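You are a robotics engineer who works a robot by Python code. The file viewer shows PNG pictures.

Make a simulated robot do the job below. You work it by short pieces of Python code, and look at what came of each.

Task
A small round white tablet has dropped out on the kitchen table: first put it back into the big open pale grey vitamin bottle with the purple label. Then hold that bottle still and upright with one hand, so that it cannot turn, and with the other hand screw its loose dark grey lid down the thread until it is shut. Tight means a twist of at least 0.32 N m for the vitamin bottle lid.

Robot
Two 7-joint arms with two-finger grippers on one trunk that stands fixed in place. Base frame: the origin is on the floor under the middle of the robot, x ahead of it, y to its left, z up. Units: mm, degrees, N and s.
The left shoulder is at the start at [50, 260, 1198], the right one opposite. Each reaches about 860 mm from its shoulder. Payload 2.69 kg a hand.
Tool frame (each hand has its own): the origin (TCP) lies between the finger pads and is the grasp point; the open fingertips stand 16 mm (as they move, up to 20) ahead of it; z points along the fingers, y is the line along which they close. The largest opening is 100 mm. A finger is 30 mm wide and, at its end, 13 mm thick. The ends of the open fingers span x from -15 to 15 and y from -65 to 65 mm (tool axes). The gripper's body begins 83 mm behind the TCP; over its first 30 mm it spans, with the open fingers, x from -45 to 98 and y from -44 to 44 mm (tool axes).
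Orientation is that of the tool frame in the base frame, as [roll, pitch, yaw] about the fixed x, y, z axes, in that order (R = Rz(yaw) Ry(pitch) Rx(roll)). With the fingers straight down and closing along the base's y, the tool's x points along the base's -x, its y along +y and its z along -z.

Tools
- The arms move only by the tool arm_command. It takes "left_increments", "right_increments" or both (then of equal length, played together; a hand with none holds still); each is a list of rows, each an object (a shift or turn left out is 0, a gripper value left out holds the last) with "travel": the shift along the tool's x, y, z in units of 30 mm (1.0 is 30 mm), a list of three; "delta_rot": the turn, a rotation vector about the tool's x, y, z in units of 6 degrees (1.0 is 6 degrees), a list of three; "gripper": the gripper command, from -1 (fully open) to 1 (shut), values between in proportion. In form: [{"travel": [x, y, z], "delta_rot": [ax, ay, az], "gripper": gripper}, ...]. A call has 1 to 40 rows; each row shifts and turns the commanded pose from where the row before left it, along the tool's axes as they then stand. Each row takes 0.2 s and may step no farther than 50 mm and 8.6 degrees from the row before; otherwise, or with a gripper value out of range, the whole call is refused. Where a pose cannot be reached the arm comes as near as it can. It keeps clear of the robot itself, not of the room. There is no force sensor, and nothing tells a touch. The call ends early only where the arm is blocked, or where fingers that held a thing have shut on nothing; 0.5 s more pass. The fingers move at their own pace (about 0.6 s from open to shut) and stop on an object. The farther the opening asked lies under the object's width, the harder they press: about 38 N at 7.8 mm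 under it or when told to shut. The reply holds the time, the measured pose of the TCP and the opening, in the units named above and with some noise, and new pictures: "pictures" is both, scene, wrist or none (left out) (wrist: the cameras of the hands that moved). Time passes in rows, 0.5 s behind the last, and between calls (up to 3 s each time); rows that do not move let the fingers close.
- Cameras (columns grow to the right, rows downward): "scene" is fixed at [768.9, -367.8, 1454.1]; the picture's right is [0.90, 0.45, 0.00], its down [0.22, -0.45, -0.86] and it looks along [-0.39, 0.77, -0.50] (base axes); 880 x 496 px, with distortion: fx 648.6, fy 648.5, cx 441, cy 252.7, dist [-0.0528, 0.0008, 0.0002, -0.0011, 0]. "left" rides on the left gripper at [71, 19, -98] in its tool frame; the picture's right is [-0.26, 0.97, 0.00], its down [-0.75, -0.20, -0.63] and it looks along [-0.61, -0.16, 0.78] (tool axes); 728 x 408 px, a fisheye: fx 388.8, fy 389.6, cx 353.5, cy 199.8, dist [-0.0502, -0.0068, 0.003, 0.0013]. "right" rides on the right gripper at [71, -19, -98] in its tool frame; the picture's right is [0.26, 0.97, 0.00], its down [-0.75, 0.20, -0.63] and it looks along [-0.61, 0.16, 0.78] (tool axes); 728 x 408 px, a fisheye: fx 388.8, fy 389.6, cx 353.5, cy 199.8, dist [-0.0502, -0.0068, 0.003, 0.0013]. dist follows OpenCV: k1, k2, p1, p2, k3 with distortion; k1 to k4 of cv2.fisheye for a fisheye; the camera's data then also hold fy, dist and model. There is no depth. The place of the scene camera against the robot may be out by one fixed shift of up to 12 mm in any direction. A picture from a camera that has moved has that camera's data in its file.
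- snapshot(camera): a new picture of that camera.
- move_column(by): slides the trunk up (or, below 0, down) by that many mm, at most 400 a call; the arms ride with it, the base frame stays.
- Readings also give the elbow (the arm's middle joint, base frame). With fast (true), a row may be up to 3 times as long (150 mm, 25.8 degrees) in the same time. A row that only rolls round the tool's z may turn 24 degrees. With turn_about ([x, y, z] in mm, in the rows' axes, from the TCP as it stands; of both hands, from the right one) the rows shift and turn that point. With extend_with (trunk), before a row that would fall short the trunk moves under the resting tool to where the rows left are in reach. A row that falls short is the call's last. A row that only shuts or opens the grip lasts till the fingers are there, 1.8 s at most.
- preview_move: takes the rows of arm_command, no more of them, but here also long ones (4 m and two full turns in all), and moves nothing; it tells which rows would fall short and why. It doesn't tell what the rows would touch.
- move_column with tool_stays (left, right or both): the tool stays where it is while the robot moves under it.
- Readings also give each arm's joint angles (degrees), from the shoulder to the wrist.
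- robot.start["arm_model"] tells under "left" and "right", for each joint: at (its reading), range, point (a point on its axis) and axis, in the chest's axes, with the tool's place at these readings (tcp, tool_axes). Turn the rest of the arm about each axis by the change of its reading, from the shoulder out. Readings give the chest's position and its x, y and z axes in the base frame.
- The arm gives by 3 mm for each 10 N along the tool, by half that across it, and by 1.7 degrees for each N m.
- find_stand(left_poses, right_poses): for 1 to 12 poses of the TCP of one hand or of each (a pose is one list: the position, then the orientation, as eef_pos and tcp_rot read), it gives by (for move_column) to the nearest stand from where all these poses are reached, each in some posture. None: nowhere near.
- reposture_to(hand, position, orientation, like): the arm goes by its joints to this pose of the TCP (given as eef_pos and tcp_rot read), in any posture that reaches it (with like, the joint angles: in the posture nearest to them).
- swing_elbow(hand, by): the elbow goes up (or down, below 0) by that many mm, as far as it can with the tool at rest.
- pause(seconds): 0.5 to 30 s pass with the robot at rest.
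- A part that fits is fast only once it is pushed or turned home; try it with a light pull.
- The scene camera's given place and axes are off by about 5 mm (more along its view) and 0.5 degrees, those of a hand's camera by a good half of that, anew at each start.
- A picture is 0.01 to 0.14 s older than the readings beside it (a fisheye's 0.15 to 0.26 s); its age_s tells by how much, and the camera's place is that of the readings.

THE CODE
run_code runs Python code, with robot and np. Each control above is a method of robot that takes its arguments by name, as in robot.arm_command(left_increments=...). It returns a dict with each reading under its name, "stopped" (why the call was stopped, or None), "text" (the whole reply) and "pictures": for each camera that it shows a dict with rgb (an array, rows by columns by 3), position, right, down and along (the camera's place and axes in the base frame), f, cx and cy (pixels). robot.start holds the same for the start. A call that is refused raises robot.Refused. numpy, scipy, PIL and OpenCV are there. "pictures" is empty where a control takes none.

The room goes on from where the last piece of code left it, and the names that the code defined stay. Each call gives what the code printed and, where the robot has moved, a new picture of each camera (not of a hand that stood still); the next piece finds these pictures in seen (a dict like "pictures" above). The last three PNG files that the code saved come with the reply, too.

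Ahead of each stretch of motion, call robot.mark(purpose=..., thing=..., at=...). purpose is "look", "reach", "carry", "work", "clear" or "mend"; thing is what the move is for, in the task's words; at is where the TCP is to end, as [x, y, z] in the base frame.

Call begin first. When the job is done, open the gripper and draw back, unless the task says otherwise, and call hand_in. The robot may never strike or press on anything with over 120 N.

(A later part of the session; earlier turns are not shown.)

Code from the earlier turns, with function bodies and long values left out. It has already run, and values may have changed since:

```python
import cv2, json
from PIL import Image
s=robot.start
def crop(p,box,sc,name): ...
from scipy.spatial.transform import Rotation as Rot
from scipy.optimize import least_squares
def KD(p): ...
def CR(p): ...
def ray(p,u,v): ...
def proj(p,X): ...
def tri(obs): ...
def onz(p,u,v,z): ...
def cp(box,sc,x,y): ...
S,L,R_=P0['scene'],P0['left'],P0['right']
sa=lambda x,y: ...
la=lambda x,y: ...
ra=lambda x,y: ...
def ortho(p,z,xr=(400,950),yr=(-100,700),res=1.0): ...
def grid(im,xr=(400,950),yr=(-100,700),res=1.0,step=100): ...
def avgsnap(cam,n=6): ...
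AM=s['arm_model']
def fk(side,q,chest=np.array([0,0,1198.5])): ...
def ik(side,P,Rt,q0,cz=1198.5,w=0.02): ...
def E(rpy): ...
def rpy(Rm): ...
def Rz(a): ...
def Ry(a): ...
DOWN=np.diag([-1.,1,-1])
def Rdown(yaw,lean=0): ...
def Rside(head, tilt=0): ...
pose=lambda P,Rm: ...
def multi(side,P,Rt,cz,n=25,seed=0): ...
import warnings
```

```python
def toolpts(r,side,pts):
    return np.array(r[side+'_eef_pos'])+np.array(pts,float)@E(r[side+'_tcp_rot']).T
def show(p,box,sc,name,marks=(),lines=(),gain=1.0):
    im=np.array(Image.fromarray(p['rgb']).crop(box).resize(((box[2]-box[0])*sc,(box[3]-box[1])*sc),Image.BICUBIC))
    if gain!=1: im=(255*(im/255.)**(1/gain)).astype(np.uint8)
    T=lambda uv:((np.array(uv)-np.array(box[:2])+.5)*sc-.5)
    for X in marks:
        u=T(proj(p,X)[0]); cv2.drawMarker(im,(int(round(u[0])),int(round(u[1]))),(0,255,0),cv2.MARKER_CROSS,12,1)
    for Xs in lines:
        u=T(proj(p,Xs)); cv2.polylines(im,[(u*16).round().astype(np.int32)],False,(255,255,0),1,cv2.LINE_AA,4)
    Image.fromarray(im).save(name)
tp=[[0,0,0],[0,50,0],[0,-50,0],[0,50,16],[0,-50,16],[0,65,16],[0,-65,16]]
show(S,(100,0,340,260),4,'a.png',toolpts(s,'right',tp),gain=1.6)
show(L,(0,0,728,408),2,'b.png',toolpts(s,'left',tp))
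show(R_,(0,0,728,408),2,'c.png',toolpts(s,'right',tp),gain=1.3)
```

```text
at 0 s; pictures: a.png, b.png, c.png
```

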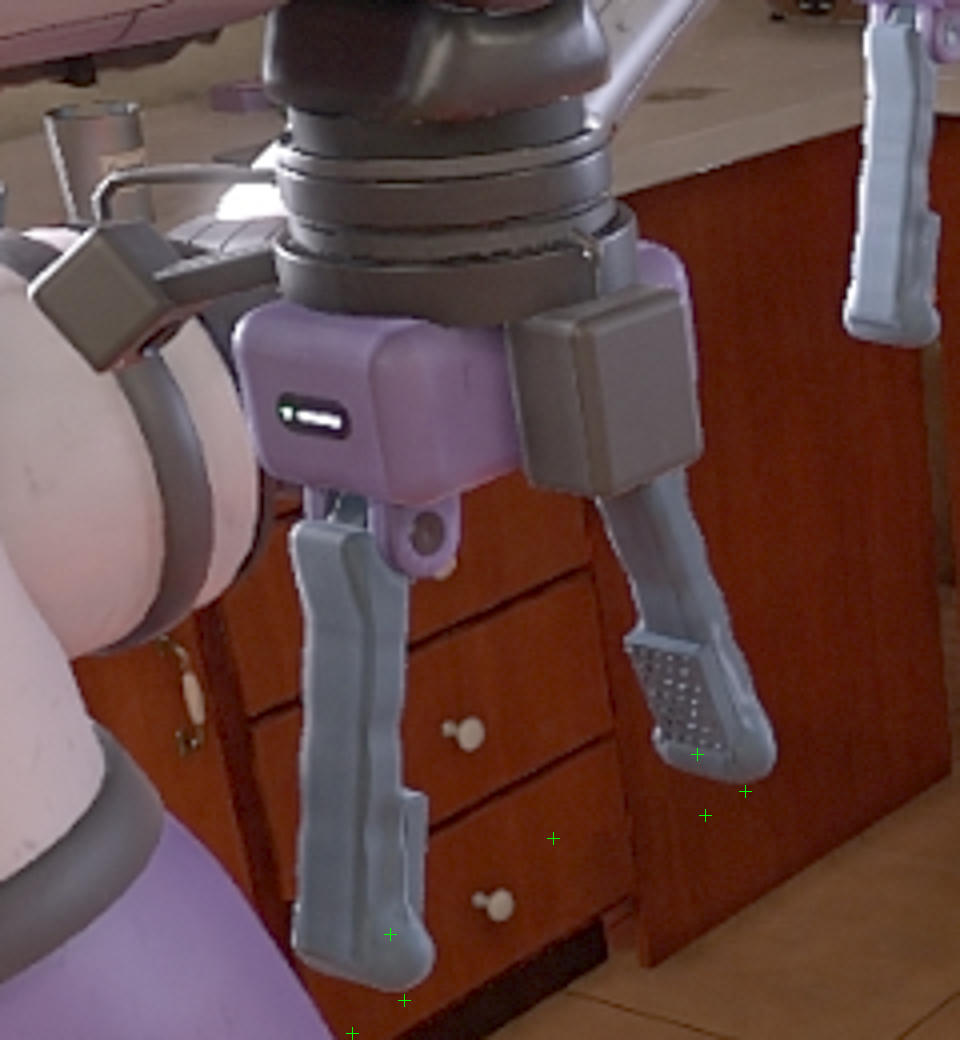

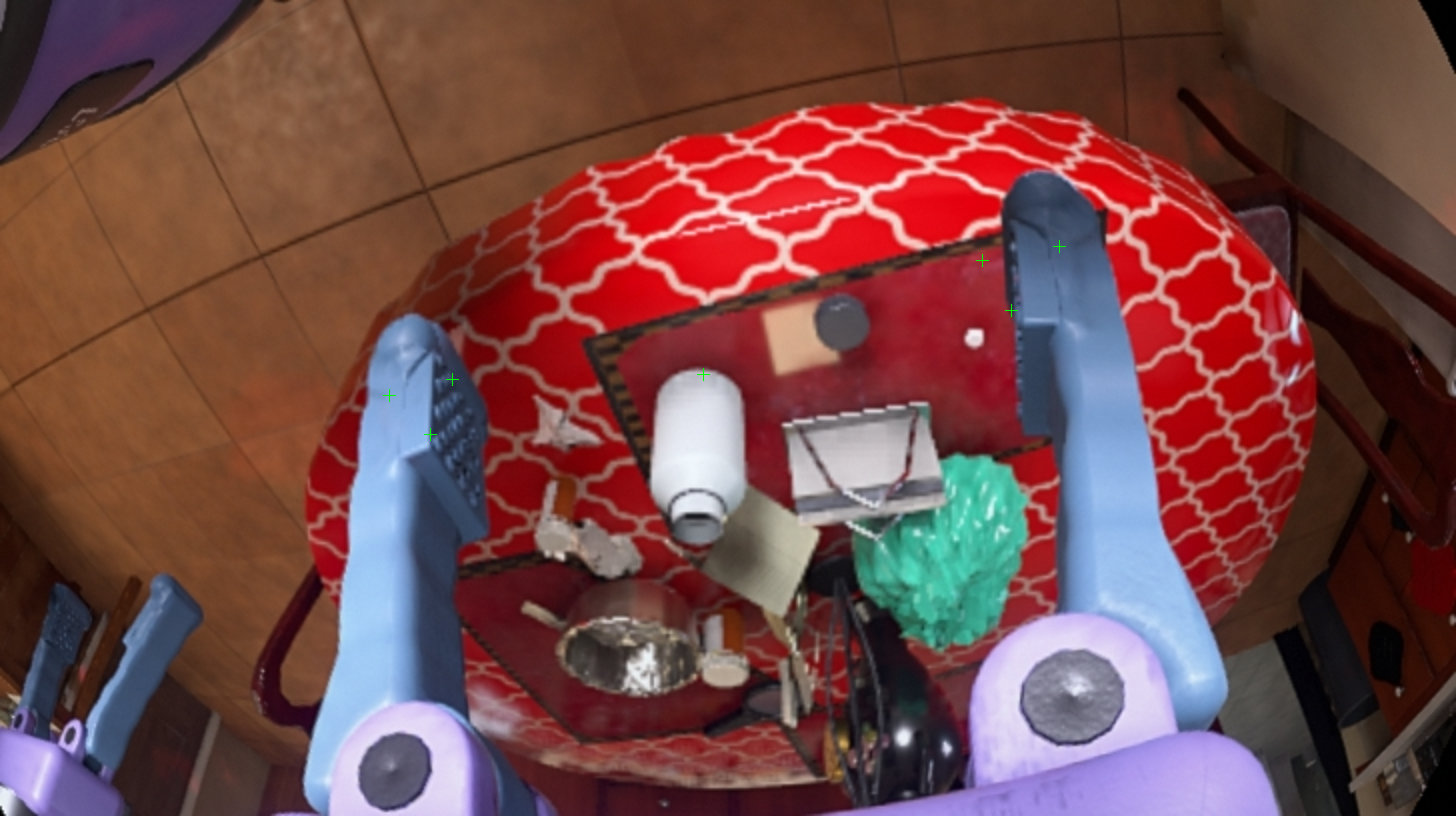

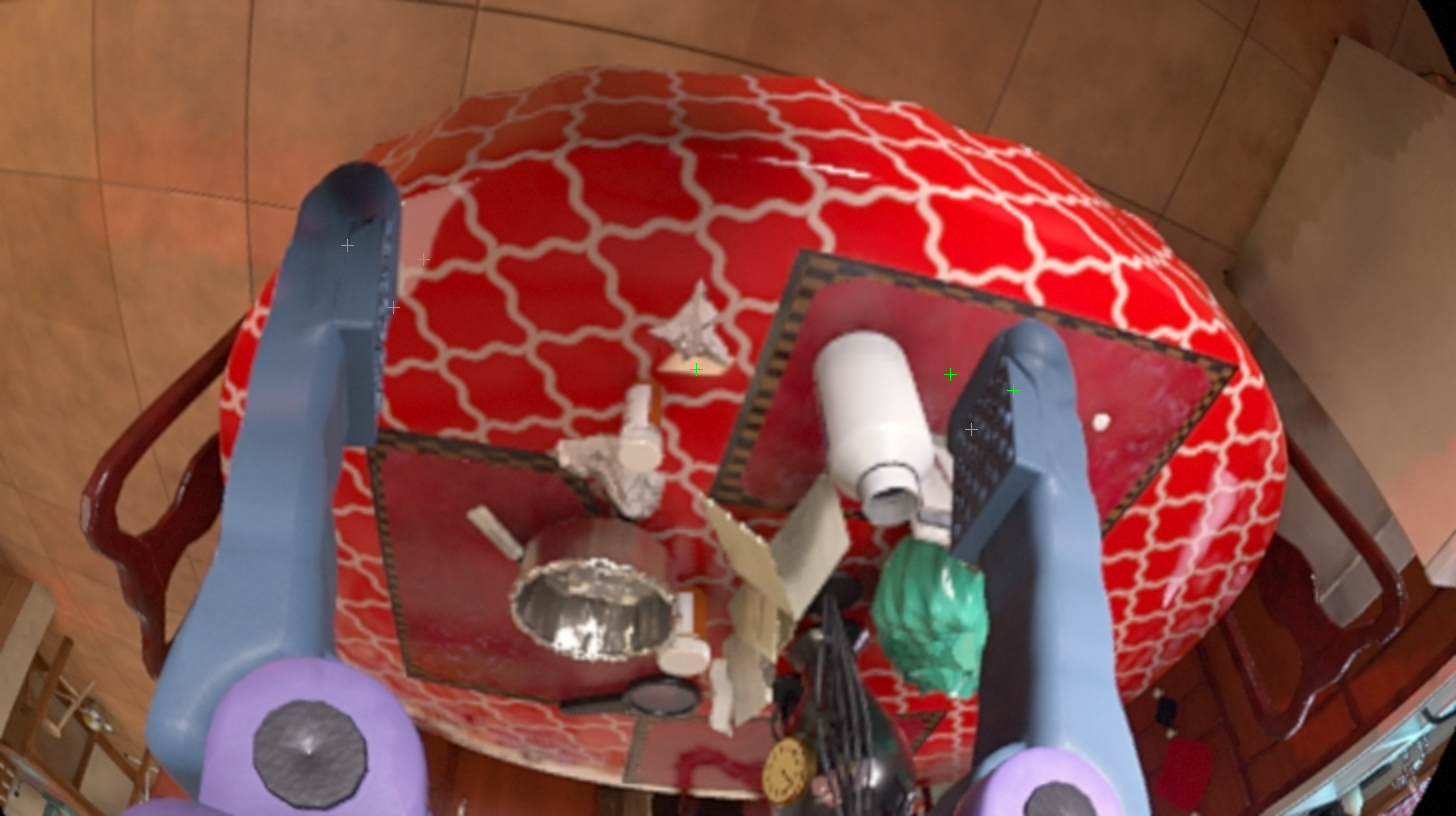

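```python
def intool(r,side,p):
    Rm=E(r[side+'_tcp_rot']); t=np.array(r[side+'_eef_pos']); q=dict(p)
    q['position']=Rm.T@(np.array(p['position'])-t)
    for k in('right','down','along'): q[k]=Rm.T@np.array(p[k])
    return q
def onplane(p,u,v,ax,val):
    o,d=ray(p,u,v); return o+d*(val-o[ax])/d[ax]
Lt=intool(s,'left',L); Rt_=intool(s,'right',R_)
print(Lt['position'],Rt_['position'])
h=lambda x,y:((x+.5)/2-.5,(y+.5)/2-.5)
for xx in(10,12,15,18):
    print(xx,'hinge',onplane(Lt,*h(395,771),0,xx),onplane(Lt,*h(1072,696),0,xx),'R',onplane(Rt_,*h(310,753),0,xx))
    print('  pad rear',onplane(Lt,*h(428,448),0,xx),onplane(Lt,*h(1022,319),0,xx),' front',onplane(Lt,*h(433,350),0,xx),onplane(Lt,*h(1015,220),0,xx))
    print('  tip',onplane(Lt,*h(410,315),0,xx),onplane(Lt,*h(1040,171),0,xx))
    print('  pad rear far',onplane(Lt,*h(487,532),0,-xx),onplane(Lt,*h(1024,432),0,-xx))
show(L,(160,140,280,290),7,'a.png',gain=1.2); show(L,(480,70,600,230),7,'b.png',gain=1.3)
```

```text
[ 71.2  19.5 -97.3] [ 71.8 -17.1 -99. ]
10 hinge [ 10.  -29.9 -69. ] [ 10.   35.3 -69.4] R [ 10.  -34.7 -76.9]
  pad rear [ 10.  -39.5 -16.9] [ 10.   46.4 -16.1]  front [ 10.  -47.5  11.1] [10.  54.7 10.3]
  tip [ 10.  -58.6  27.5] [10.  65.8 26.5]
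  pad rear far [-10.  -39.4 -16.1] [-10.   46.5 -16.8]
12 hinge [ 12.  -28.3 -69.9] [ 12.   34.8 -70.3] R [ 12.  -34.1 -77.6]
  pad rear [ 12.  -37.6 -19.5] [ 12.   45.6 -18.8]  front [ 12.  -45.3   7.5] [12.  53.6  6.7]
  tip [ 12.  -56.   23.4] [12.  64.3 22.4]
  pad rear far [-12.  -40.9 -14.1] [-12.   47.2 -14.8]
15 hinge [ 15.  -25.9 -71.3] [ 15.   34.  -71.7] R [ 15.  -33.3 -78.7]
  pad rear [ 15.  -34.7 -23.5] [ 15.   44.2 -22.7]  front [ 15.  -42.    2.2] [15.  51.8  1.5]
  tip [ 15.  -52.2  17.3] [15.  62.  16.4]
  pad rear far [-15.  -43.  -11.1] [-15.   48.1 -11.9]
18 hinge [ 18.  -23.5 -72.7] [ 18.   33.2 -73. ] R [ 18.  -32.4 -79.8]
  pad rear [ 18.  -31.8 -27.4] [ 18.   42.9 -26.7]  front [ 18.  -38.7  -3.1] [18.  50.1 -3.8]
  tip [ 18.  -48.4  11.2] [18.  59.7 10.3]
  pad rear far [-18.  -45.2  -8.1] [-18.   49.1  -8.9]
at 0 s; pictures: a.png, b.png
```

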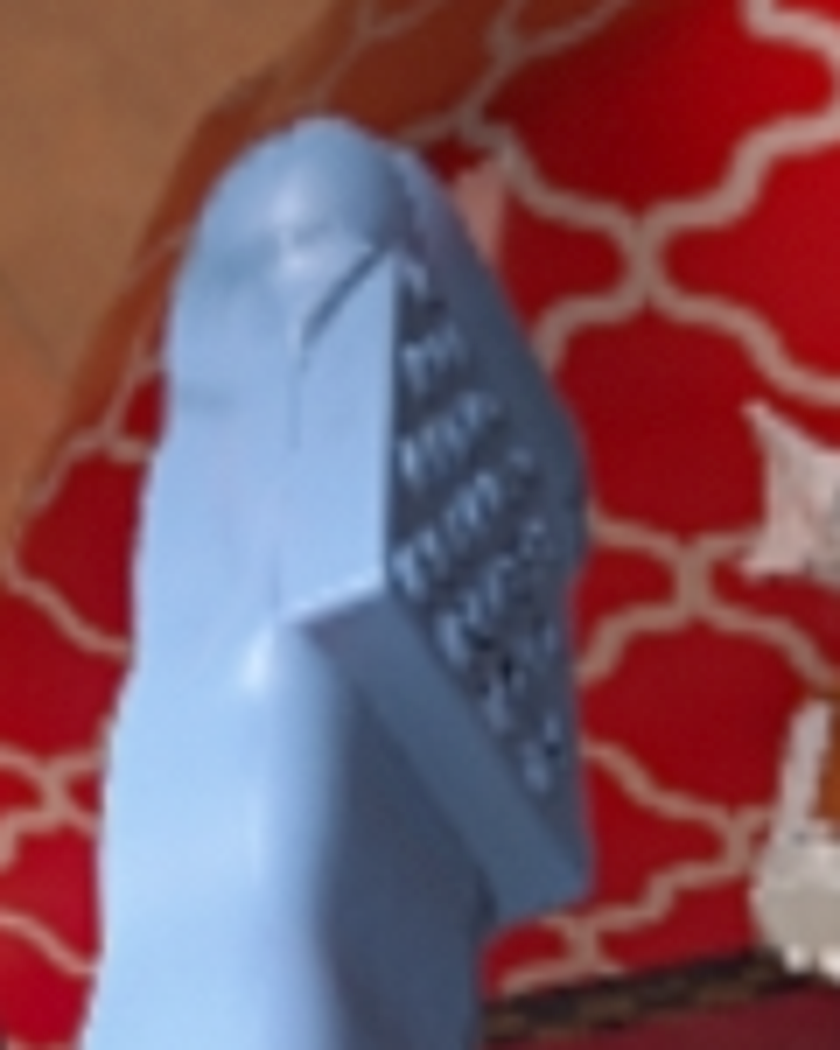

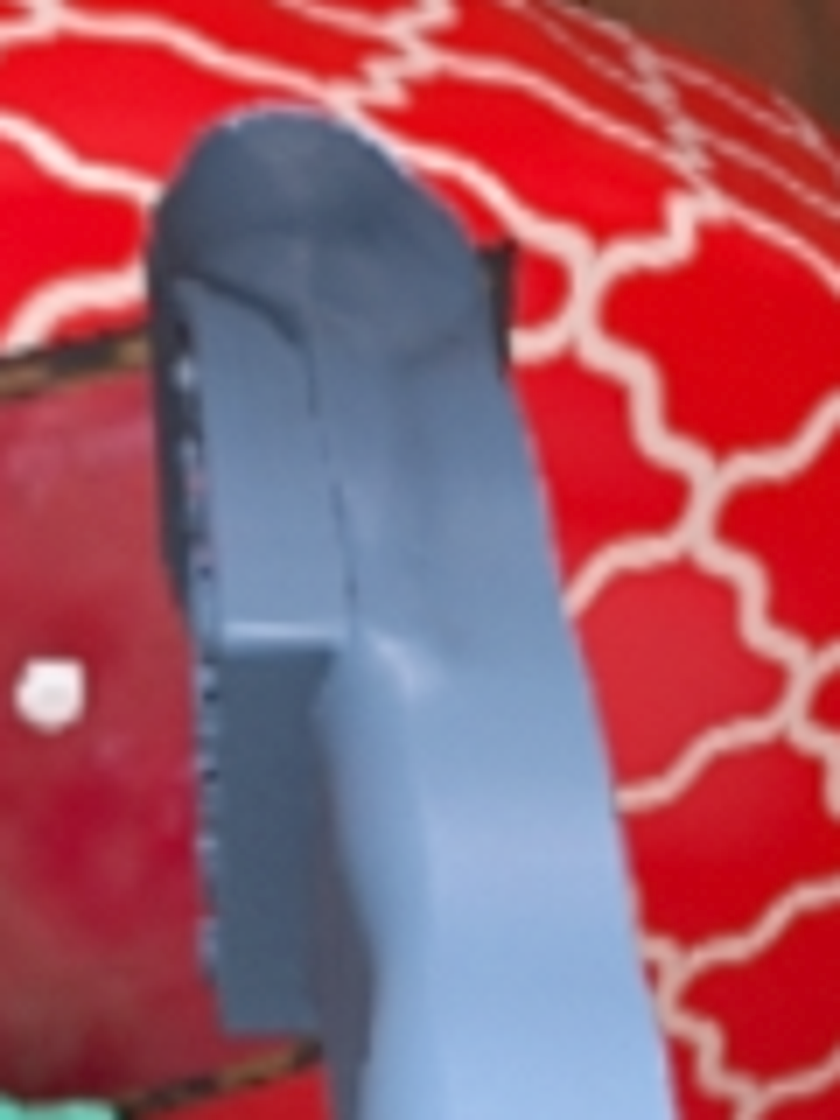

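```python
from scipy.spatial.transform import Slerp
def g_of(w): return float(np.clip(1-2*w/100.,-1,1))
def rows_from(poses,P,Rm,grips=None):
    rows=[]
    for i,(p,r) in enumerate(poses):
        row={'travel':[float(x) for x in Rm.T@(np.array(p)-P)/30],'delta_rot':[float(x) for x in np.degrees(Rot.from_matrix(Rm.T@r).as_rotvec())/6]}
        if grips is not None and grips[i] is not None: row['gripper']=float(grips[i])
        rows.append(row); P=np.array(p,float); Rm=r
    return rows
def ease(n):
    t=np.arange(1,n+1)/n; return 0.45*t+0.55*(3*t**2-2*t**3)
def line(P,Rm,P1,R1,n=None,vs=38,vr=6.5):
    P=np.array(P,float);P1=np.array(P1,float)
    rv=Rot.from_matrix(Rm.T@R1).as_rotvec()
    if n is None: n=int(max(1,np.ceil(np.linalg.norm(P1-P)/vs),np.ceil(np.degrees(np.linalg.norm(rv))/vr)))
    return [(P+(P1-P)*t,Rm@Rot.from_rotvec(rv*t).as_matrix()) for t in ease(n)]
def cur(r,side): return np.array(r[side+'_eef_pos'],float),E(r[side+'_tcp_rot'])
up=np.array([0,0,150.])
Pl,Rl=cur(s,'left')
for lean in (0,4,8,12):
    A=np.array([630,500,860.])+up; B=np.array([657,510,763.])+up
    ps=line(Pl,Rl,A,Rdown(22,lean))+line(A,Rdown(22,lean),B,Rdown(22,lean))
    r=robot.preview_move(left_increments=rows_from(ps,Pl,Rl)); print(lean,len(ps),r['text'])
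print(r.keys())
Pr,Rr=cur(s,'right')
for t in(5,12):
    A=np.array([570,157,835.])+up; B=np.array([668,234,815.])+up
    ps=line(Pr,Rr,A,Rside(38,t))+line(A,Rside(38,t),B,Rside(38,t))
    r=robot.preview_move(right_increments=rows_from(ps,Pr,Rr)); print(t,len(ps),r['text'])
```

```text
0 15 left hand would fall short: row 12, 13, 14, 15 (row 12: joint 1, 2 at its end (1 is at the shoulder); short by 12.0 mm and 1.0 degrees; no clear posture reaches the last pose from here; it does with the tool turned by [28.0, -12.0, 0.0] degrees about the base axes; with extend_with the robot looks for a place from which the rows are in reach)
4 15 left hand would fall short: row 13, 14, 15 (row 13: joint 1, 2 at its end (1 is at the shoulder); short by 21.0 mm and 0.0 degrees; another posture of the arm reaches the last pose; with extend_with the robot looks for a place from which the rows are in reach)
8 15 left hand would fall short: row 14, 15 (row 14: joint 1, 2 at its end (1 is at the shoulder); short by 42.0 mm and 0.0 degrees; another posture of the arm reaches the last pose; with extend_with the robot looks for a place from which the rows are in reach)
12 15 left hand would fall short: row 14, 15 (row 14: joint 1, 2 at its end (1 is at the shoulder); short by 22.0 mm and 0.0 degrees; another posture of the arm reaches the last pose; with extend_with the robot looks for a place from which the rows are in reach)
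dict_keys(['stopped', 'text', 'left hand would fall short', 'pictures'])
5 28 every row is in reach
12 28 every row is in reach
at 0 s; pictures: scene
```

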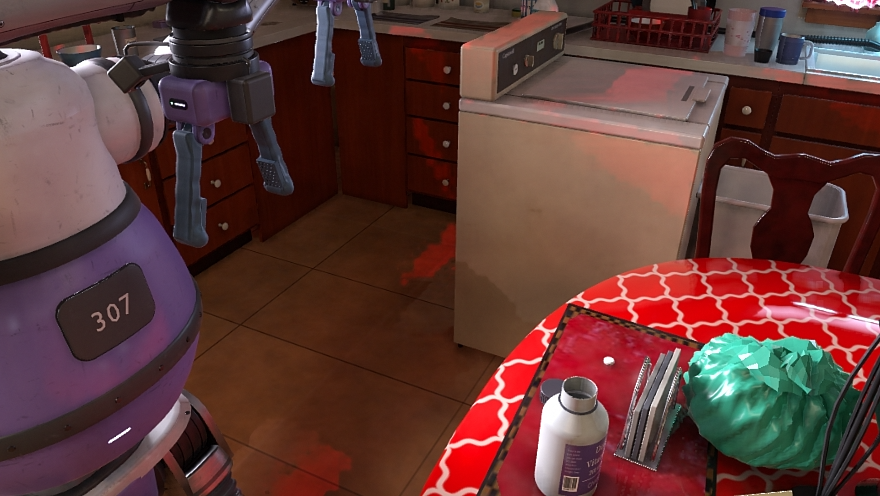

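```python
cz=1048.5; ch=np.array([0,0,cz])
q0=np.array(AM['left']['at'])
A=np.array([590,478,900.])
for like in ([95,48,-113,56,-85,55,-150],[80,50,-90,60,-70,70,-150],[60,50,-60,60,-50,80,-140]):
    q,e=ik('left',A,Rdown(22,6),like,cz)
    print(q,e,'elbow',fk('left',q,ch)[2][3])
    for t in np.linspace(0,1,6):
        p,Rm,pts=fk('left',q0+(q-q0)*t,ch); print('   ',p,Rm[:,2],pts[3])
    for P,Rt in(([657,510,763.],Rdown(22,6)),([668,234,935.],Rdown(0))):
        print('  ->',ik('left',np.array(P),Rt,q,cz))
```

```text
[ 109.5   53.3 -113.2   67.1  -79.8   82.7 -146.4] 0.0031617321766339427 elbow [ 252.6  513.4 1111.8]
    [ 276.7  348.6 1089.5] [ 0. -0. -1.] [  45.8  551.8 1203.8]
    [ 328.1  421.5 1062.9] [ 0.1 -0.3 -1. ] [  30.8  580.6 1126.6]
    [391.  457.6 997. ] [ 0.1 -0.5 -0.9] [  64.4  590.1 1059.6]
    [463.3 448.  925. ] [ 0.1 -0.5 -0.9] [ 131.   579.9 1029.3]
    [530.9 435.7 880.2] [ 0.1 -0.3 -0.9] [ 203.3  552.9 1048.2]
    [590. 478. 900.] [ 0.1  0.  -1. ] [ 252.6  513.4 1111.8]
  -> (array([  86.9,   35.4, -109. ,   28. ,  -74. ,   72.3, -166.3]), np.float64(0.028465831918095482))
  -> (array([ 103.8,   16.3, -106.5,   39.5,  -72. ,   92.5, -158.3]), np.float64(0.016799363947494813))
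[  99.3   54.8  -95.5   67.1  -89.3   89.1 -145.8] 0.003242797583476153 elbow [ 254.1  518.1 1080. ]
    [ 276.7  348.6 1089.5] [ 0. -0. -1.] [  45.8  551.8 1203.8]
    [ 328.6  426.  1069.4] [ 0.1 -0.2 -1. ] [  32.2  579.9 1129.8]
    [ 388.1  473.8 1009.5] [ 0.2 -0.4 -0.9] [  61.8  590.  1063.4]
    [458.1 476.9 939.4] [ 0.1 -0.4 -0.9] [ 123.2  581.6 1026.7]
    [527.6 462.9 892.6] [ 0.1 -0.3 -1. ] [ 195.2  556.5 1032.4]
    [590. 478. 900.] [ 0.1  0.  -1. ] [ 254.1  518.1 1080. ]
  -> (array([  83.2,   36. ,  -94.1,   28. ,  -86.9,   75.5, -165.8]), np.float64(0.027127777423481825))
  -> (array([  99.3,   17. ,  -92.7,   39.5,  -84.4,   96.9, -157.4]), np.float64(0.016334921630298205))
[  87.8   54.3  -75.9   67.1  -99.4   95.9 -146.4] 0.0041989698771489215 elbow [ 258.4  516.6 1045.6]
    [ 276.7  348.6 1089.5] [ 0. -0. -1.] [  45.8  551.8 1203.8]
    [ 329.7  429.9 1075.6] [ 0.1 -0.2 -1. ] [  35.   579.7 1131.1]
    [ 386.5  487.4 1021.8] [ 0.2 -0.3 -0.9] [  62.5  590.  1064. ]
    [454.  501.4 953.6] [ 0.2 -0.3 -0.9] [ 120.3  581.8 1021.1]
    [524.4 486.7 903.9] [ 0.1 -0.2 -1. ] [ 192.1  556.5 1014.2]
    [590. 478. 900.] [ 0.1  0.  -1. ] [ 258.4  516.6 1045.6]
  -> (array([  78.9,   35.7,  -77.5,   28. , -100.9,   79. , -166. ]), np.float64(0.026471779265344414))
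  -> (array([  94.3,   16.6,  -77.6,   39.5,  -98. ,  101.9, -157.5]), np.float64(0.01603562364261795))
at 0 s; pictures: none, as the robot has not moved
```

```python
VIEWS=[]  # (name, side, picture, reading)
def keep(name,r,cams=('left',)):
    out={}
    for c in cams:
        p=avgsnap(c,4); out[c]=p
        VIEWS.append(dict(name=name,cam=c,p=p,r={k:v for k,v in r.items() if k!='pictures'}))
    return out
def brief(r):
    for k in r:
        if k not in('text','pictures','chest axes'): print(k,r[k],end=' | ')
    print()
V0=keep('start',s,('left','right','scene'))
robot.mark(purpose='reach',thing='tablet',at=[590,478,900])
r=robot.move_column(by=-150); brief(r)
V1=keep('col',r,('left','right','scene'))
r=robot.reposture_to(hand='left',position=[590,478,900],orientation=[float(x) for x in rpy(Rdown(30,6))],like=[99,55,-95,67,-89,89,-138]); brief(r)
V2=keep('pre',r,('left','right','scene'))
```

```text
stopped None | time 2.4 | left_eef_pos [276.5, 347.7, 1090.2] | left_tcp_rot [-179.9, -0.1, -180.0] | left_grip_width 99.8 | left_joint angles [7.9, 116.1, 30.5, 122.9, -45.9, 104.0, -135.9] | left_elbow [49.1, 550.7, 1202.1] | right_eef_pos [376.3, 15.8, 1048.8] | right_tcp_rot [-180.0, 0.1, -179.9] | right_grip_width 99.8 | right_joint angles [123.2, 10.4, -91.1, 93.6, -57.1, 92.8, -96.3] | right_elbow [327.4, -298.5, 1226.7] | trunk travel left (down, up) [-106.0, 216.0] | chest position [1.0, 0.5, 1048.7] | 
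stopped None | time 6.5 | left_eef_pos [590.2, 478.2, 900.9] | left_tcp_rot [-180.0, 6.1, -150.1] | left_grip_width 99.8 | left_joint angles [97.8, 54.6, -92.9, 67.3, -91.3, 90.5, -137.6] | left_elbow [257.0, 517.6, 1076.4] | right_eef_pos [376.2, 15.8, 1048.4] | right_tcp_rot [-180.0, 0.1, -179.9] | right_grip_width 99.8 | right_joint angles [123.4, 10.4, -91.4, 93.6, -56.9, 92.6, -96.4] | right_elbow [323.3, -299.4, 1229.8] | trunk travel left (down, up) [-106.0, 216.0] | chest position [0.9, 0.5, 1048.5] |
at 6 s; pictures: scene, right, left
```

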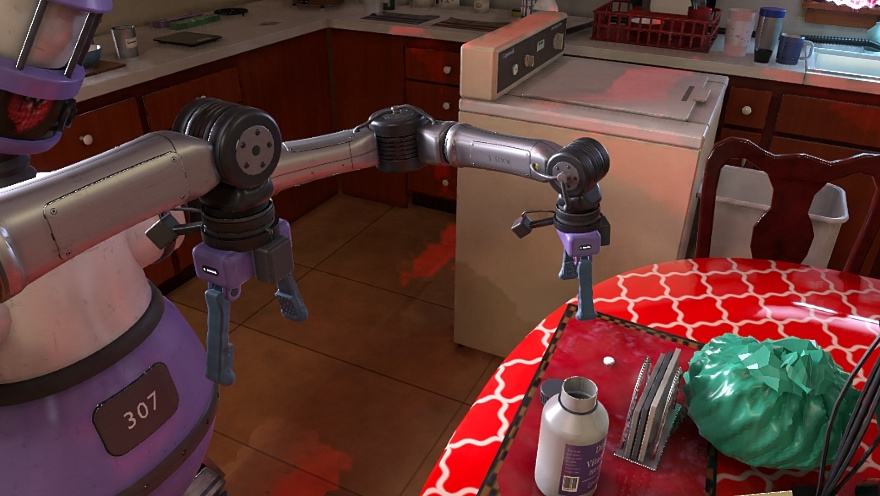

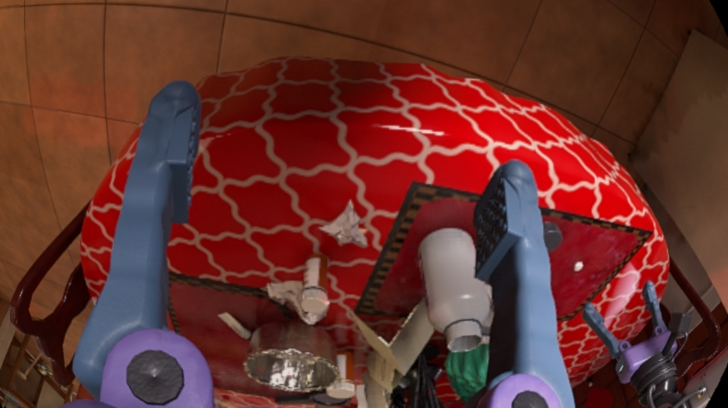

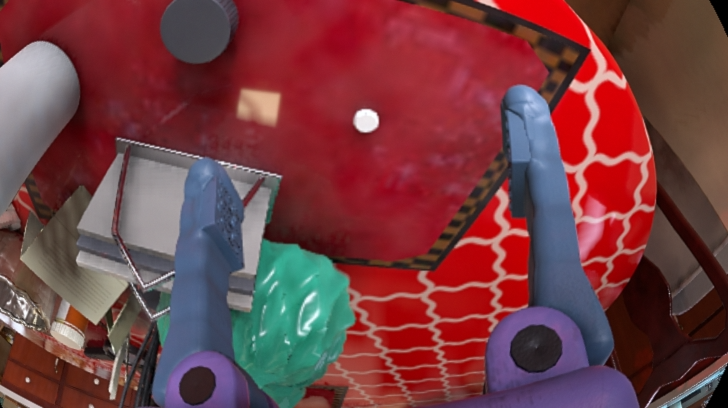

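```python
np.set_printoptions(precision=2,suppress=True)
for v in VIEWS:
    if v['cam']!='scene':
        q=intool(v['r'],v['cam'],v['p']); print(v['name'],v['cam'],v['p']['position'],q['position'],rpy(CR(q)),rpy(CR(v['p'])),v['p']['spread'])
def blob(p,uv,rad=20,th=0.5):
    u,v=int(round(uv[0])),int(round(uv[1])); g=p['rgb'][v-rad:v+rad+1,u-rad:u+rad+1,1].astype(float)
    lo=np.median(g); hi=g[rad-3:rad+4,rad-3:rad+4].max(); g4=cv2.resize(g,None,fx=6,fy=6,interpolation=cv2.INTER_CUBIC)
    m=(g4>lo+(hi-lo)*th).astype(np.uint8); n,lab,st,ce=cv2.connectedComponentsWithStats(m)
    i=1+np.argmin(np.linalg.norm(ce[1:]-np.array(g4.shape[::-1])/2,axis=1))
    return (ce[i]+.5)/6-.5+[u-rad,v-rad]
ob=[]
for v in VIEWS:
    uv=proj(v['p'],[660,510,745])[0]
    try:
        b=blob(v['p'],uv,th=.4); print(v['name'],v['cam'],uv,b); ob.append((v['p'],*b))
    except Exception as e: print(e)
print(tri([ob[0],ob[6]]),tri([ob[0],ob[1],ob[4],ob[6]]))
show(V1['left'],(0,0,728,408),2,'a.png'); show(V2['left'],(0,0,728,408),2,'b.png');show(V2['left'],(336,90,396,150),12,'c.png')
```

```text
start left [ 205.3  367.5 1337. ] [ 71.17  19.53 -97.31] [-39.07   0.08 104.95] [141.     0.04  75.05] [0. 0. 0.]
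start right [ 304.3   -2.6 1297.1] [ 71.76 -17.07 -99.03] [-38.92  -0.01  75.22] [140.98   0.03 104.88] [0. 0. 0.]
col left [ 206.3  368.9 1187.9] [ 70.37  21.03 -97.61] [-39.13   0.12 105.02] [140.94  -0.    74.98] [0. 0. 0.]
col right [ 304.3   -3.6 1146.7] [ 71.86 -19.27 -98.03] [-38.98   0.07  75.14] [140.92  -0.05 104.96] [0. 0. 0.]
pre left [510.8 454.8 990.4] [ 70.53  19.29 -97.55] [-38.98  -0.01 104.96] [135.13  -1.56 105.02] [0. 0. 0.]
pre right [ 304.3   -3.6 1146.4] [ 71.76 -19.27 -98.13] [-38.98   0.07  75.15] [140.93  -0.04 104.95] [0. 0. 0.]
start left [486.05 168.81] [486.8  168.45]
start right [547.93 210.34] [550.09 210.41]
start scene [616.61 368.39] [621.07 369.81]
col left [508.35 219.86] [510.18 221.8 ]
col right [574.06 263.42] [577.51 265.4 ]
col scene [616.61 368.39] [621.08 369.69]
pre left [364.16 117.98] [365.81 120.1 ]
pre right [574.17 263.56] [578.18 265.73]
pre scene [616.61 368.39] [621.01 369.65]
(array([669.67, 514.82, 731.78]), [0.003158028787136122, 0.0031580287871869877]) (array([654.57, 509.53, 753.55]), [1.2861156316487412, 1.6075295880174827, 1.3948063853017811, 1.4713884043830783])
at 6 s; pictures: a.png, b.png, c.png
```

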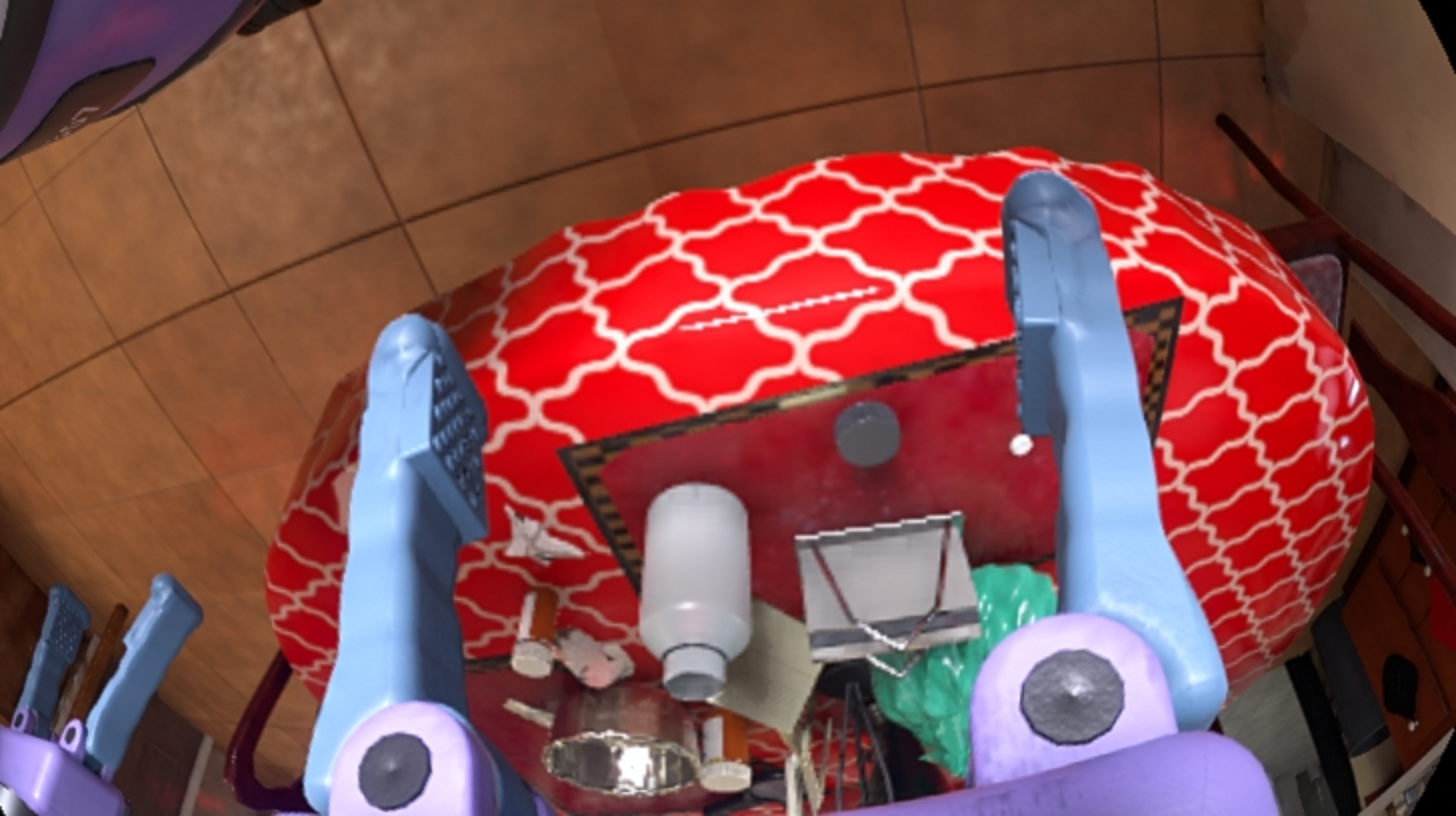

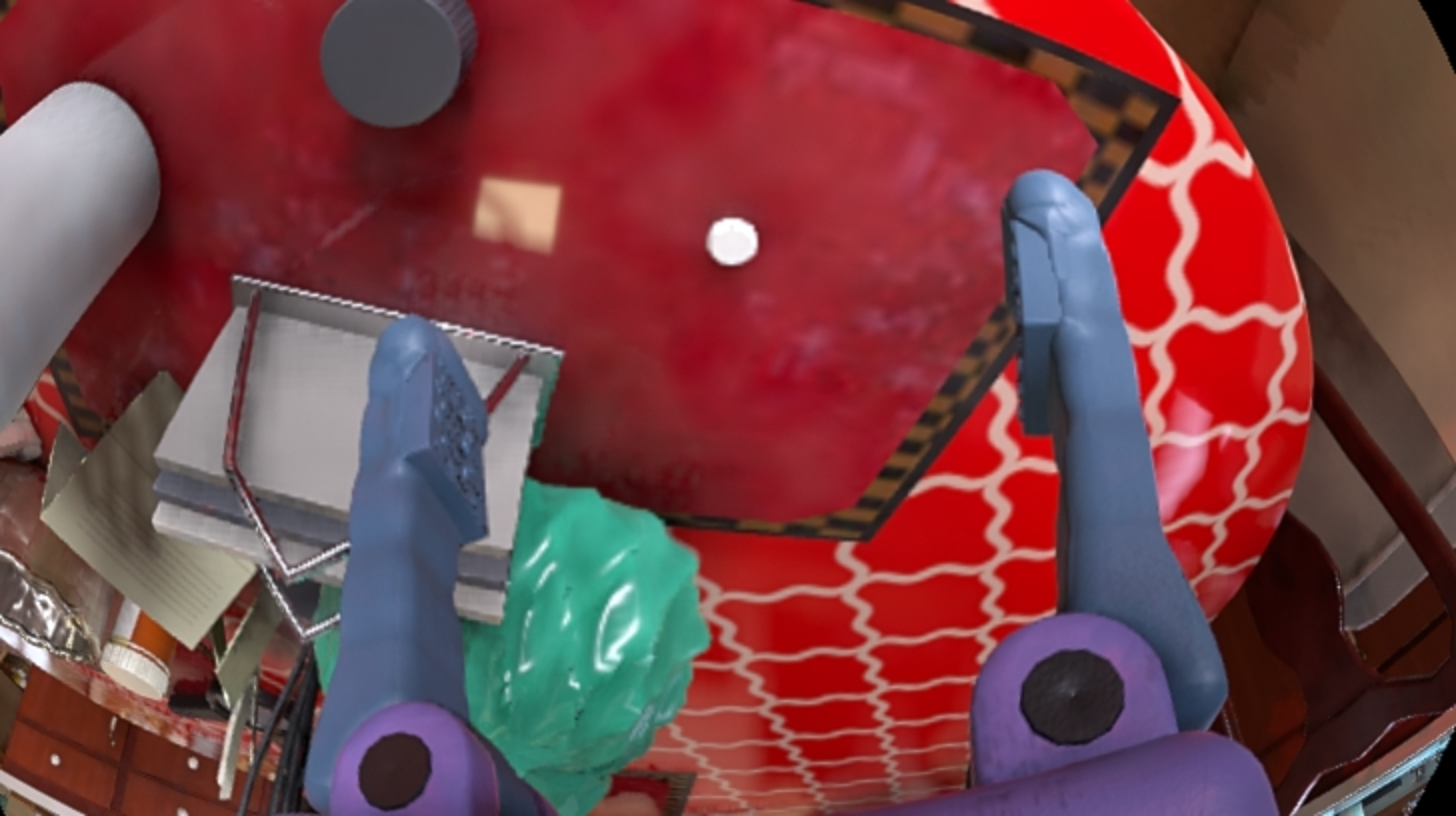

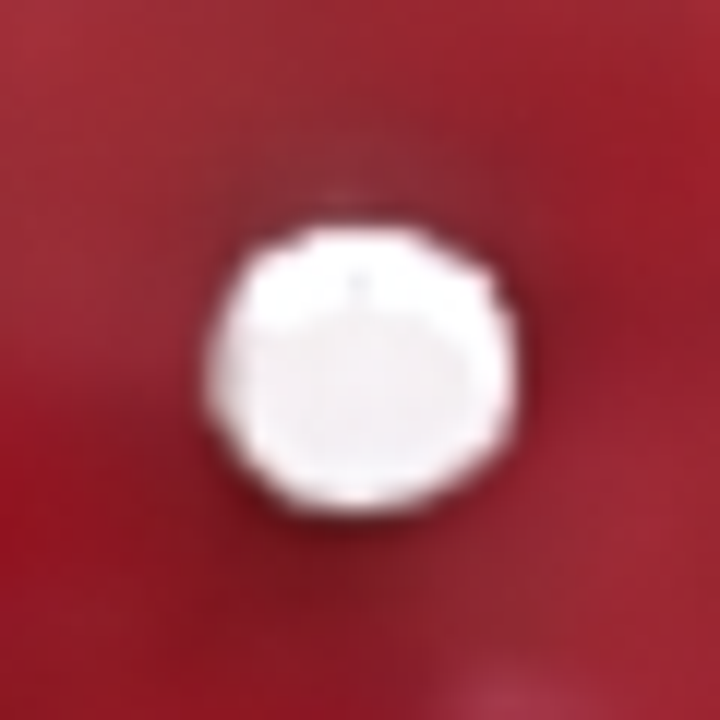

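```python
CAMT={'left':(np.array([70.9,19.0,-97.8]),E([-39,0,105])),'right':(np.array([70.9,-19.0,-97.8]),E([-39,0,75]))}
CAL={c:np.zeros(6) for c in('left','right','scene')}
def orth(M):
    U,_,Vt=np.linalg.svd(M); return U@Vt
def adj(p,d):
    C=orth(CR(p)); q=dict(p); q['position']=np.array(p['position'])+C@d[:3]
    C2=C@Rot.from_rotvec(np.radians(d[3:6])).as_matrix(); q['right'],q['down'],q['along']=C2.T; return q
def cal(p,cam): return adj(p,CAL[cam])
def tcp_from(p,side):
    Rm=orth(CR(p))@CAMT[side][1].T; return np.array(p['position'])-Rm@CAMT[side][0],Rm
def toolcam(p,side,d=None):
    q=dict(p); q['position']=CAMT[side][0]; q['right'],q['down'],q['along']=CAMT[side][1].T
    return adj(q,CAL[side] if d is None else d)
def proj(p,X):
    X=np.atleast_2d(np.array(X,float)); Xc=(X-np.array(p['position']))@CR(p); D=p['dist']
    if p['model']=='fisheye':
        rr=np.hypot(Xc[:,0],Xc[:,1])+1e-12; th=np.arctan2(rr,Xc[:,2]); t2=th*th
        td=th*(1+t2*(D[0]+t2*(D[1]+t2*(D[2]+t2*D[3])))); x=Xc[:,0]/rr*td; y=Xc[:,1]/rr*td
    else:
        a=Xc[:,0]/Xc[:,2];b=Xc[:,1]/Xc[:,2];r2=a*a+b*b;k=1+r2*(D[0]+r2*(D[1]+r2*D[4]))
        x=a*k+2*D[2]*a*b+D[3]*(r2+2*a*a); y=b*k+D[2]*(r2+2*b*b)+2*D[3]*a*b
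    return np.stack([x*p['f']+p['cx'],y*p['fy']+p['cy']],1)
def patch(p,X,half,res=1.0):
    g=np.arange(-half,half+1)*res; XX,YY=np.meshgrid(X[0]+g,X[1]+g,indexing='ij')
    uv=proj(p,np.stack([XX.ravel(),YY.ravel(),np.full(XX.size,X[2])],1)).reshape(XX.shape+(2,)).astype(np.float32)
    H,W=p['rgb'].shape[:2]; ok=(uv[...,0]>1)&(uv[...,0]<W-2)&(uv[...,1]>1)&(uv[...,1]<H-2)
    im=cv2.remap(p['rgb'],uv[...,0],uv[...,1],cv2.INTER_CUBIC).astype(np.float32)
    return im@np.array([.3,.59,.11],np.float32),ok,im
def pxscale(p,X):
    u=proj(p,[X,X+np.array([1,0,0]),X+np.array([0,1,0])]); return np.linalg.svd(np.array([u[1]-u[0],u[2]-u[0]]))[1][-1]
def matches(views,zt,hs=18,sr=16,thr=.88):
    ps=[adj(cal(v['p'],v['cam']),v.get('d',np.zeros(6))) for v in views]; tracks=[]
    for x in range(505,960,22):
        for y in range(-150,800,22):
            if x<507+(y-290)**2/2400: continue
            if x>680 and 150<y<590: continue
            if 585<x and 185<y<590: continue
            if x>595 and -20<y<135: continue
            if x>800 and y<200: continue
            X=np.array([x,y,zt],float); cand=[]
            for i,p in enumerate(ps):
                g,ok,im=patch(p,X,hs)
                if ok.all() and g.std()>9 and (im[...,2]>im[...,0]+8).mean()<.002: cand.append((pxscale(p,X),i,g))
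            if len(cand)<2: continue
            cand.sort(key=lambda c:-c[0]); best=[]
            for _,i0,g0 in cand[:3]:
                g0=cv2.GaussianBlur(g0,(0,0),1.3); gx,gy=np.gradient(g0); ev=np.linalg.eigvalsh([[(gx*gx).mean(),(gx*gy).mean()],[(gx*gy).mean(),(gy*gy).mean()]])
                if ev[0]<.25*ev[1]: continue
                tr=[(i0,proj(ps[i0],X)[0])]
                for sc_,i,_ in cand:
                    if i==i0 or sc_<.2: continue
                    g=cv2.GaussianBlur(patch(ps[i],X,hs+sr)[0],(0,0),1.0); m=cv2.matchTemplate(g,g0,cv2.TM_CCOEFF_NORMED)
                    a,b=np.unravel_index(m.argmax(),m.shape)
                    if m[a,b]<thr or min(a,b)==0 or max(a,b)==2*sr: continue
                    w=m[a-1:a+2,b-1:b+2]; Hh=np.array([[w[2,1]+w[0,1]-2*w[1,1],(w[2,2]+w[0,0]-w[0,2]-w[2,0])/4],[0,w[1,2]+w[1,0]-2*w[1,1]]]);Hh[1,0]=Hh[0,1]
                    d=-np.linalg.solve(Hh,[(w[2,1]-w[0,1])/2,(w[1,2]-w[1,0])/2])
                    if abs(d).max()>1.2: continue
                    tr.append((i,proj(ps[i],X+np.array([a-sr+d[0],b-sr+d[1],0]))[0]))
                if len(tr)>len(best): best=tr
            if len(best)>=2: tracks.append((X,best))
    return tracks
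from scipy.sparse import lil_matrix
def BA(views,tracks,zt,extra=None,ex0=(),sp=.3,sa_=.03):
    cams=['left','right','scene']; nv=len(views); nt=len(tracks); ne=len(ex0)
    byv=[[ (j,uv) for j,(X,tr) in enumerate(tracks) for i,uv in tr if i==k] for k in range(nv)]
    J=[np.array([j for j,_ in b],int) for b in byv]; UV=[np.array([u for _,u in b]).reshape(-1,2) for b in byv]
    x0=np.r_[np.concatenate([CAL[c] for c in cams]),zt,np.zeros(6*nv),np.array([X[:2] for X,_ in tracks]).ravel(),ex0]
    sig=np.array([3,3,4,.3,.3,.3]*2+[8,8,10,.5,.5,.5])
    def un(x): return {c:x[6*i:6*i+6] for i,c in enumerate(cams)},x[18],x[19:19+6*nv].reshape(nv,6),x[19+6*nv:19+6*nv+2*nt].reshape(nt,2),x[len(x)-ne:]
    def f(x,raw=False):
        C,z,dv,XY,ex=un(x); out=[]; ps=[adj(adj(v['p'],C[v['cam']]),dv[k]) for k,v in enumerate(views)]
        for k in range(nv):
            out.append((proj(ps[k],np.c_[XY[J[k]],np.full(len(J[k]),z)])-UV[k]).ravel() if len(J[k]) else np.zeros(0))
        if raw: return out
        e=np.concatenate(out)/.25; e=np.sign(e)*np.sqrt(2*np.log1p(e*e/2))
        return np.r_[e,x[:18]/sig,(dv/np.array([sp]*3+[sa_]*3)).ravel(),extra(C,ps,z,ex) if extra else []]
    r=least_squares(f,x0,x_scale='jac',max_nfev=25)
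    C,z,dv,XY,ex=un(r.x); cov=np.linalg.inv(r.jac.T@r.jac+1e-9*np.eye(len(x0))); sd=np.sqrt(np.diag(cov))
    for i,c in enumerate(cams): CAL[c]=C[c].copy(); print(c,C[c],'+-',sd[6*i:6*i+6], ('tool',CAMT[c][1]@C[c][:3]) if c!='scene' else '')
    print('z',z,sd[18])
    for v,o,d in zip(views,f(r.x,True),dv): v['d']=d.copy(); print(' ',v['name'],v['cam'],len(o)//2,np.median(abs(o)).round(2) if len(o) else '',d)
    return z,ex,sd[len(sd)-ne:]
vs=[v for v in VIEWS if not(v['cam']=='scene' and v['name']!='start') and not(v['cam']=='right' and v['name']=='pre')]
import time; t0=time.time()
tr=matches(vs,742); print(len(tr),time.time()-t0)
zt,_,_=BA(vs,tr,742)
tr=matches(vs,zt,sr=6); print(len(tr),time.time()-t0)
zt,_,_=BA(vs,tr,zt)
```

```text
115 1.1776058673858643
left [ 0.13 -0.51 -6.14 -0.38 -0.26  0.02] +- [1.37 1.9  2.12 0.07 0.1  0.1 ] ('tool', array([ 4.08,  1.23, -4.45]))
right [ 7.67  1.57  2.57 -0.33  0.02 -0.  ] +- [1.54 2.04 2.51 0.07 0.09 0.11] ('tool', array([-0.75,  8.14,  1.01]))
scene [-4.87  1.34  3.99  0.17  0.49 -0.46] +- [3.6  3.45 3.72 0.15 0.17 0.1 ] 
z 761.0570133515699 2.5007411474636307
  start left 55 0.08 [ 0.3   0.26 -0.02 -0.03  0.02  0.06]
  start right 96 0.08 [-0.07 -0.25  0.09  0.01  0.03 -0.01]
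  start scene 32 0.09 [-0.01  0.    0.    0.    0.   -0.  ]
  col left 58 0.09 [-0.32  0.18 -0.23 -0.02 -0.02 -0.04]
  col right 72 0.06 [ 0.15  0.26 -0.08 -0.01 -0.03  0.01]
  pre left 28 0.07 [ 0.02 -0.45  0.21  0.05 -0.01 -0.01]
95 6.200943946838379
left [ 1.04 -0.38 -6.69 -0.36 -0.33  0.01] +- [1.36 1.89 2.12 0.07 0.1  0.1 ] ('tool', array([ 4.09,  2.18, -4.96]))
right [ 8.46  1.46  2.41 -0.36  0.02 -0.03] +- [1.55 2.03 2.5  0.07 0.09 0.11] ('tool', array([-0.37,  8.85,  0.96]))
scene [-4.51  0.29  5.44  0.15  0.48 -0.45] +- [3.42 2.92 3.27 0.12 0.15 0.09] 
z 761.7677745850104 2.4973709154843773
  start left 48 0.06 [ 0.35  0.27  0.04 -0.04  0.03  0.06]
  start right 71 0.08 [-0.04 -0.27  0.12  0.01  0.03 -0.  ]
  start scene 50 0.16 [-0.01  0.    0.    0.    0.   -0.  ]
  col left 53 0.09 [-0.38  0.3  -0.36 -0.03 -0.02 -0.04]
  col right 61 0.09 [ 0.13  0.28 -0.11 -0.01 -0.03  0.  ]
  pre left 28 0.05 [ 0.04 -0.57  0.28  0.06 -0.02 -0.02]
at 6 s; pictures: none, as the robot has not moved
```

```python
def tiles(items,name,half=14,sc=12,cols=4,gain=1.3):
    ims=[]
    for p,(u,v) in items:
        u=int(round(u));v=int(round(v))
        im=np.array(Image.fromarray(p['rgb']).crop((u-half,v-half,u+half+1,v+half+1)).resize(((2*half+1)*sc,)*2,Image.BICUBIC)).astype(float)
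        im=(255*np.clip(im/np.percentile(im,99.5),0,1)**(1/gain)).astype(np.uint8).copy()
        c=int((half+.5)*sc)
        for k in range(-half//5+1,half//5+1):
            for l in range(-half//5+1,half//5+1): cv2.circle(im,(c+k*5*sc,c+l*5*sc),2 if (k or l) else 3,(0,255,0) if (k or l) else (255,255,0),-1)
        cv2.putText(im,f'{u},{v}',(4,16),0,.55,(255,255,0),2); ims.append(im)
    while len(ims)%cols: ims.append(np.zeros_like(ims[0]))
    Image.fromarray(np.vstack([np.hstack(ims[i:i+cols]) for i in range(0,len(ims),cols)])).save(name)
l=V0['left']; rr=V1['right']
tiles([(l,(215,223)),(l,(243,267)),(l,(216,176)),(l,(197,385)),(l,(511,160)),(l,(512,216)),(l,(506,110)),(l,(205,160))],'a.png')
tiles([(rr,(509,232)),(rr,(476,277)),(rr,(503,179)),(rr,(515,163)),(rr,(188,162)),(rr,(187,222)),(rr,(195,106)),(rr,(180,83))],'b.png')
def darkc(p,uv,rad):
    u,v=uv; g=p['rgb'][v-rad:v+rad+1,u-rad:u+rad+1].astype(np.float32); g=cv2.resize(g[...,2],None,fx=4,fy=4,interpolation=cv2.INTER_CUBIC)
    c=np.median(g[rad*4-20:rad*4+20,rad*4-20:rad*4+20]); m=(g<(c+np.percentile(g,75))/2).astype(np.uint8)
    n,lab,st,ce=cv2.connectedComponentsWithStats(m); i=lab[rad*4+8,rad*4+8]
    cs,_=cv2.findContours((lab==i).astype(np.uint8),cv2.RETR_EXTERNAL,cv2.CHAIN_APPROX_NONE); e=cv2.fitEllipse(cs[0])
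    return (np.array(e[0])+.5)/4-.5+[u-rad,v-rad],np.array(e[1])/4
print(darkc(V2['left'],(197,385),22),darkc(V2['left'],(536,348),32),darkc(V0['right'],(155,376),31),darkc(V1['right'],(155,376),31))
```

```text
(array([197.1 , 385.47]), array([34.17, 40.88])) (array([535.73, 348.62]), array([47.98, 52.5 ])) (array([154.74, 377.37]), array([54.35, 59.2 ])) (array([154.82, 377.46]), array([54.35, 59.28]))
at 6 s; pictures: a.png, b.png
```

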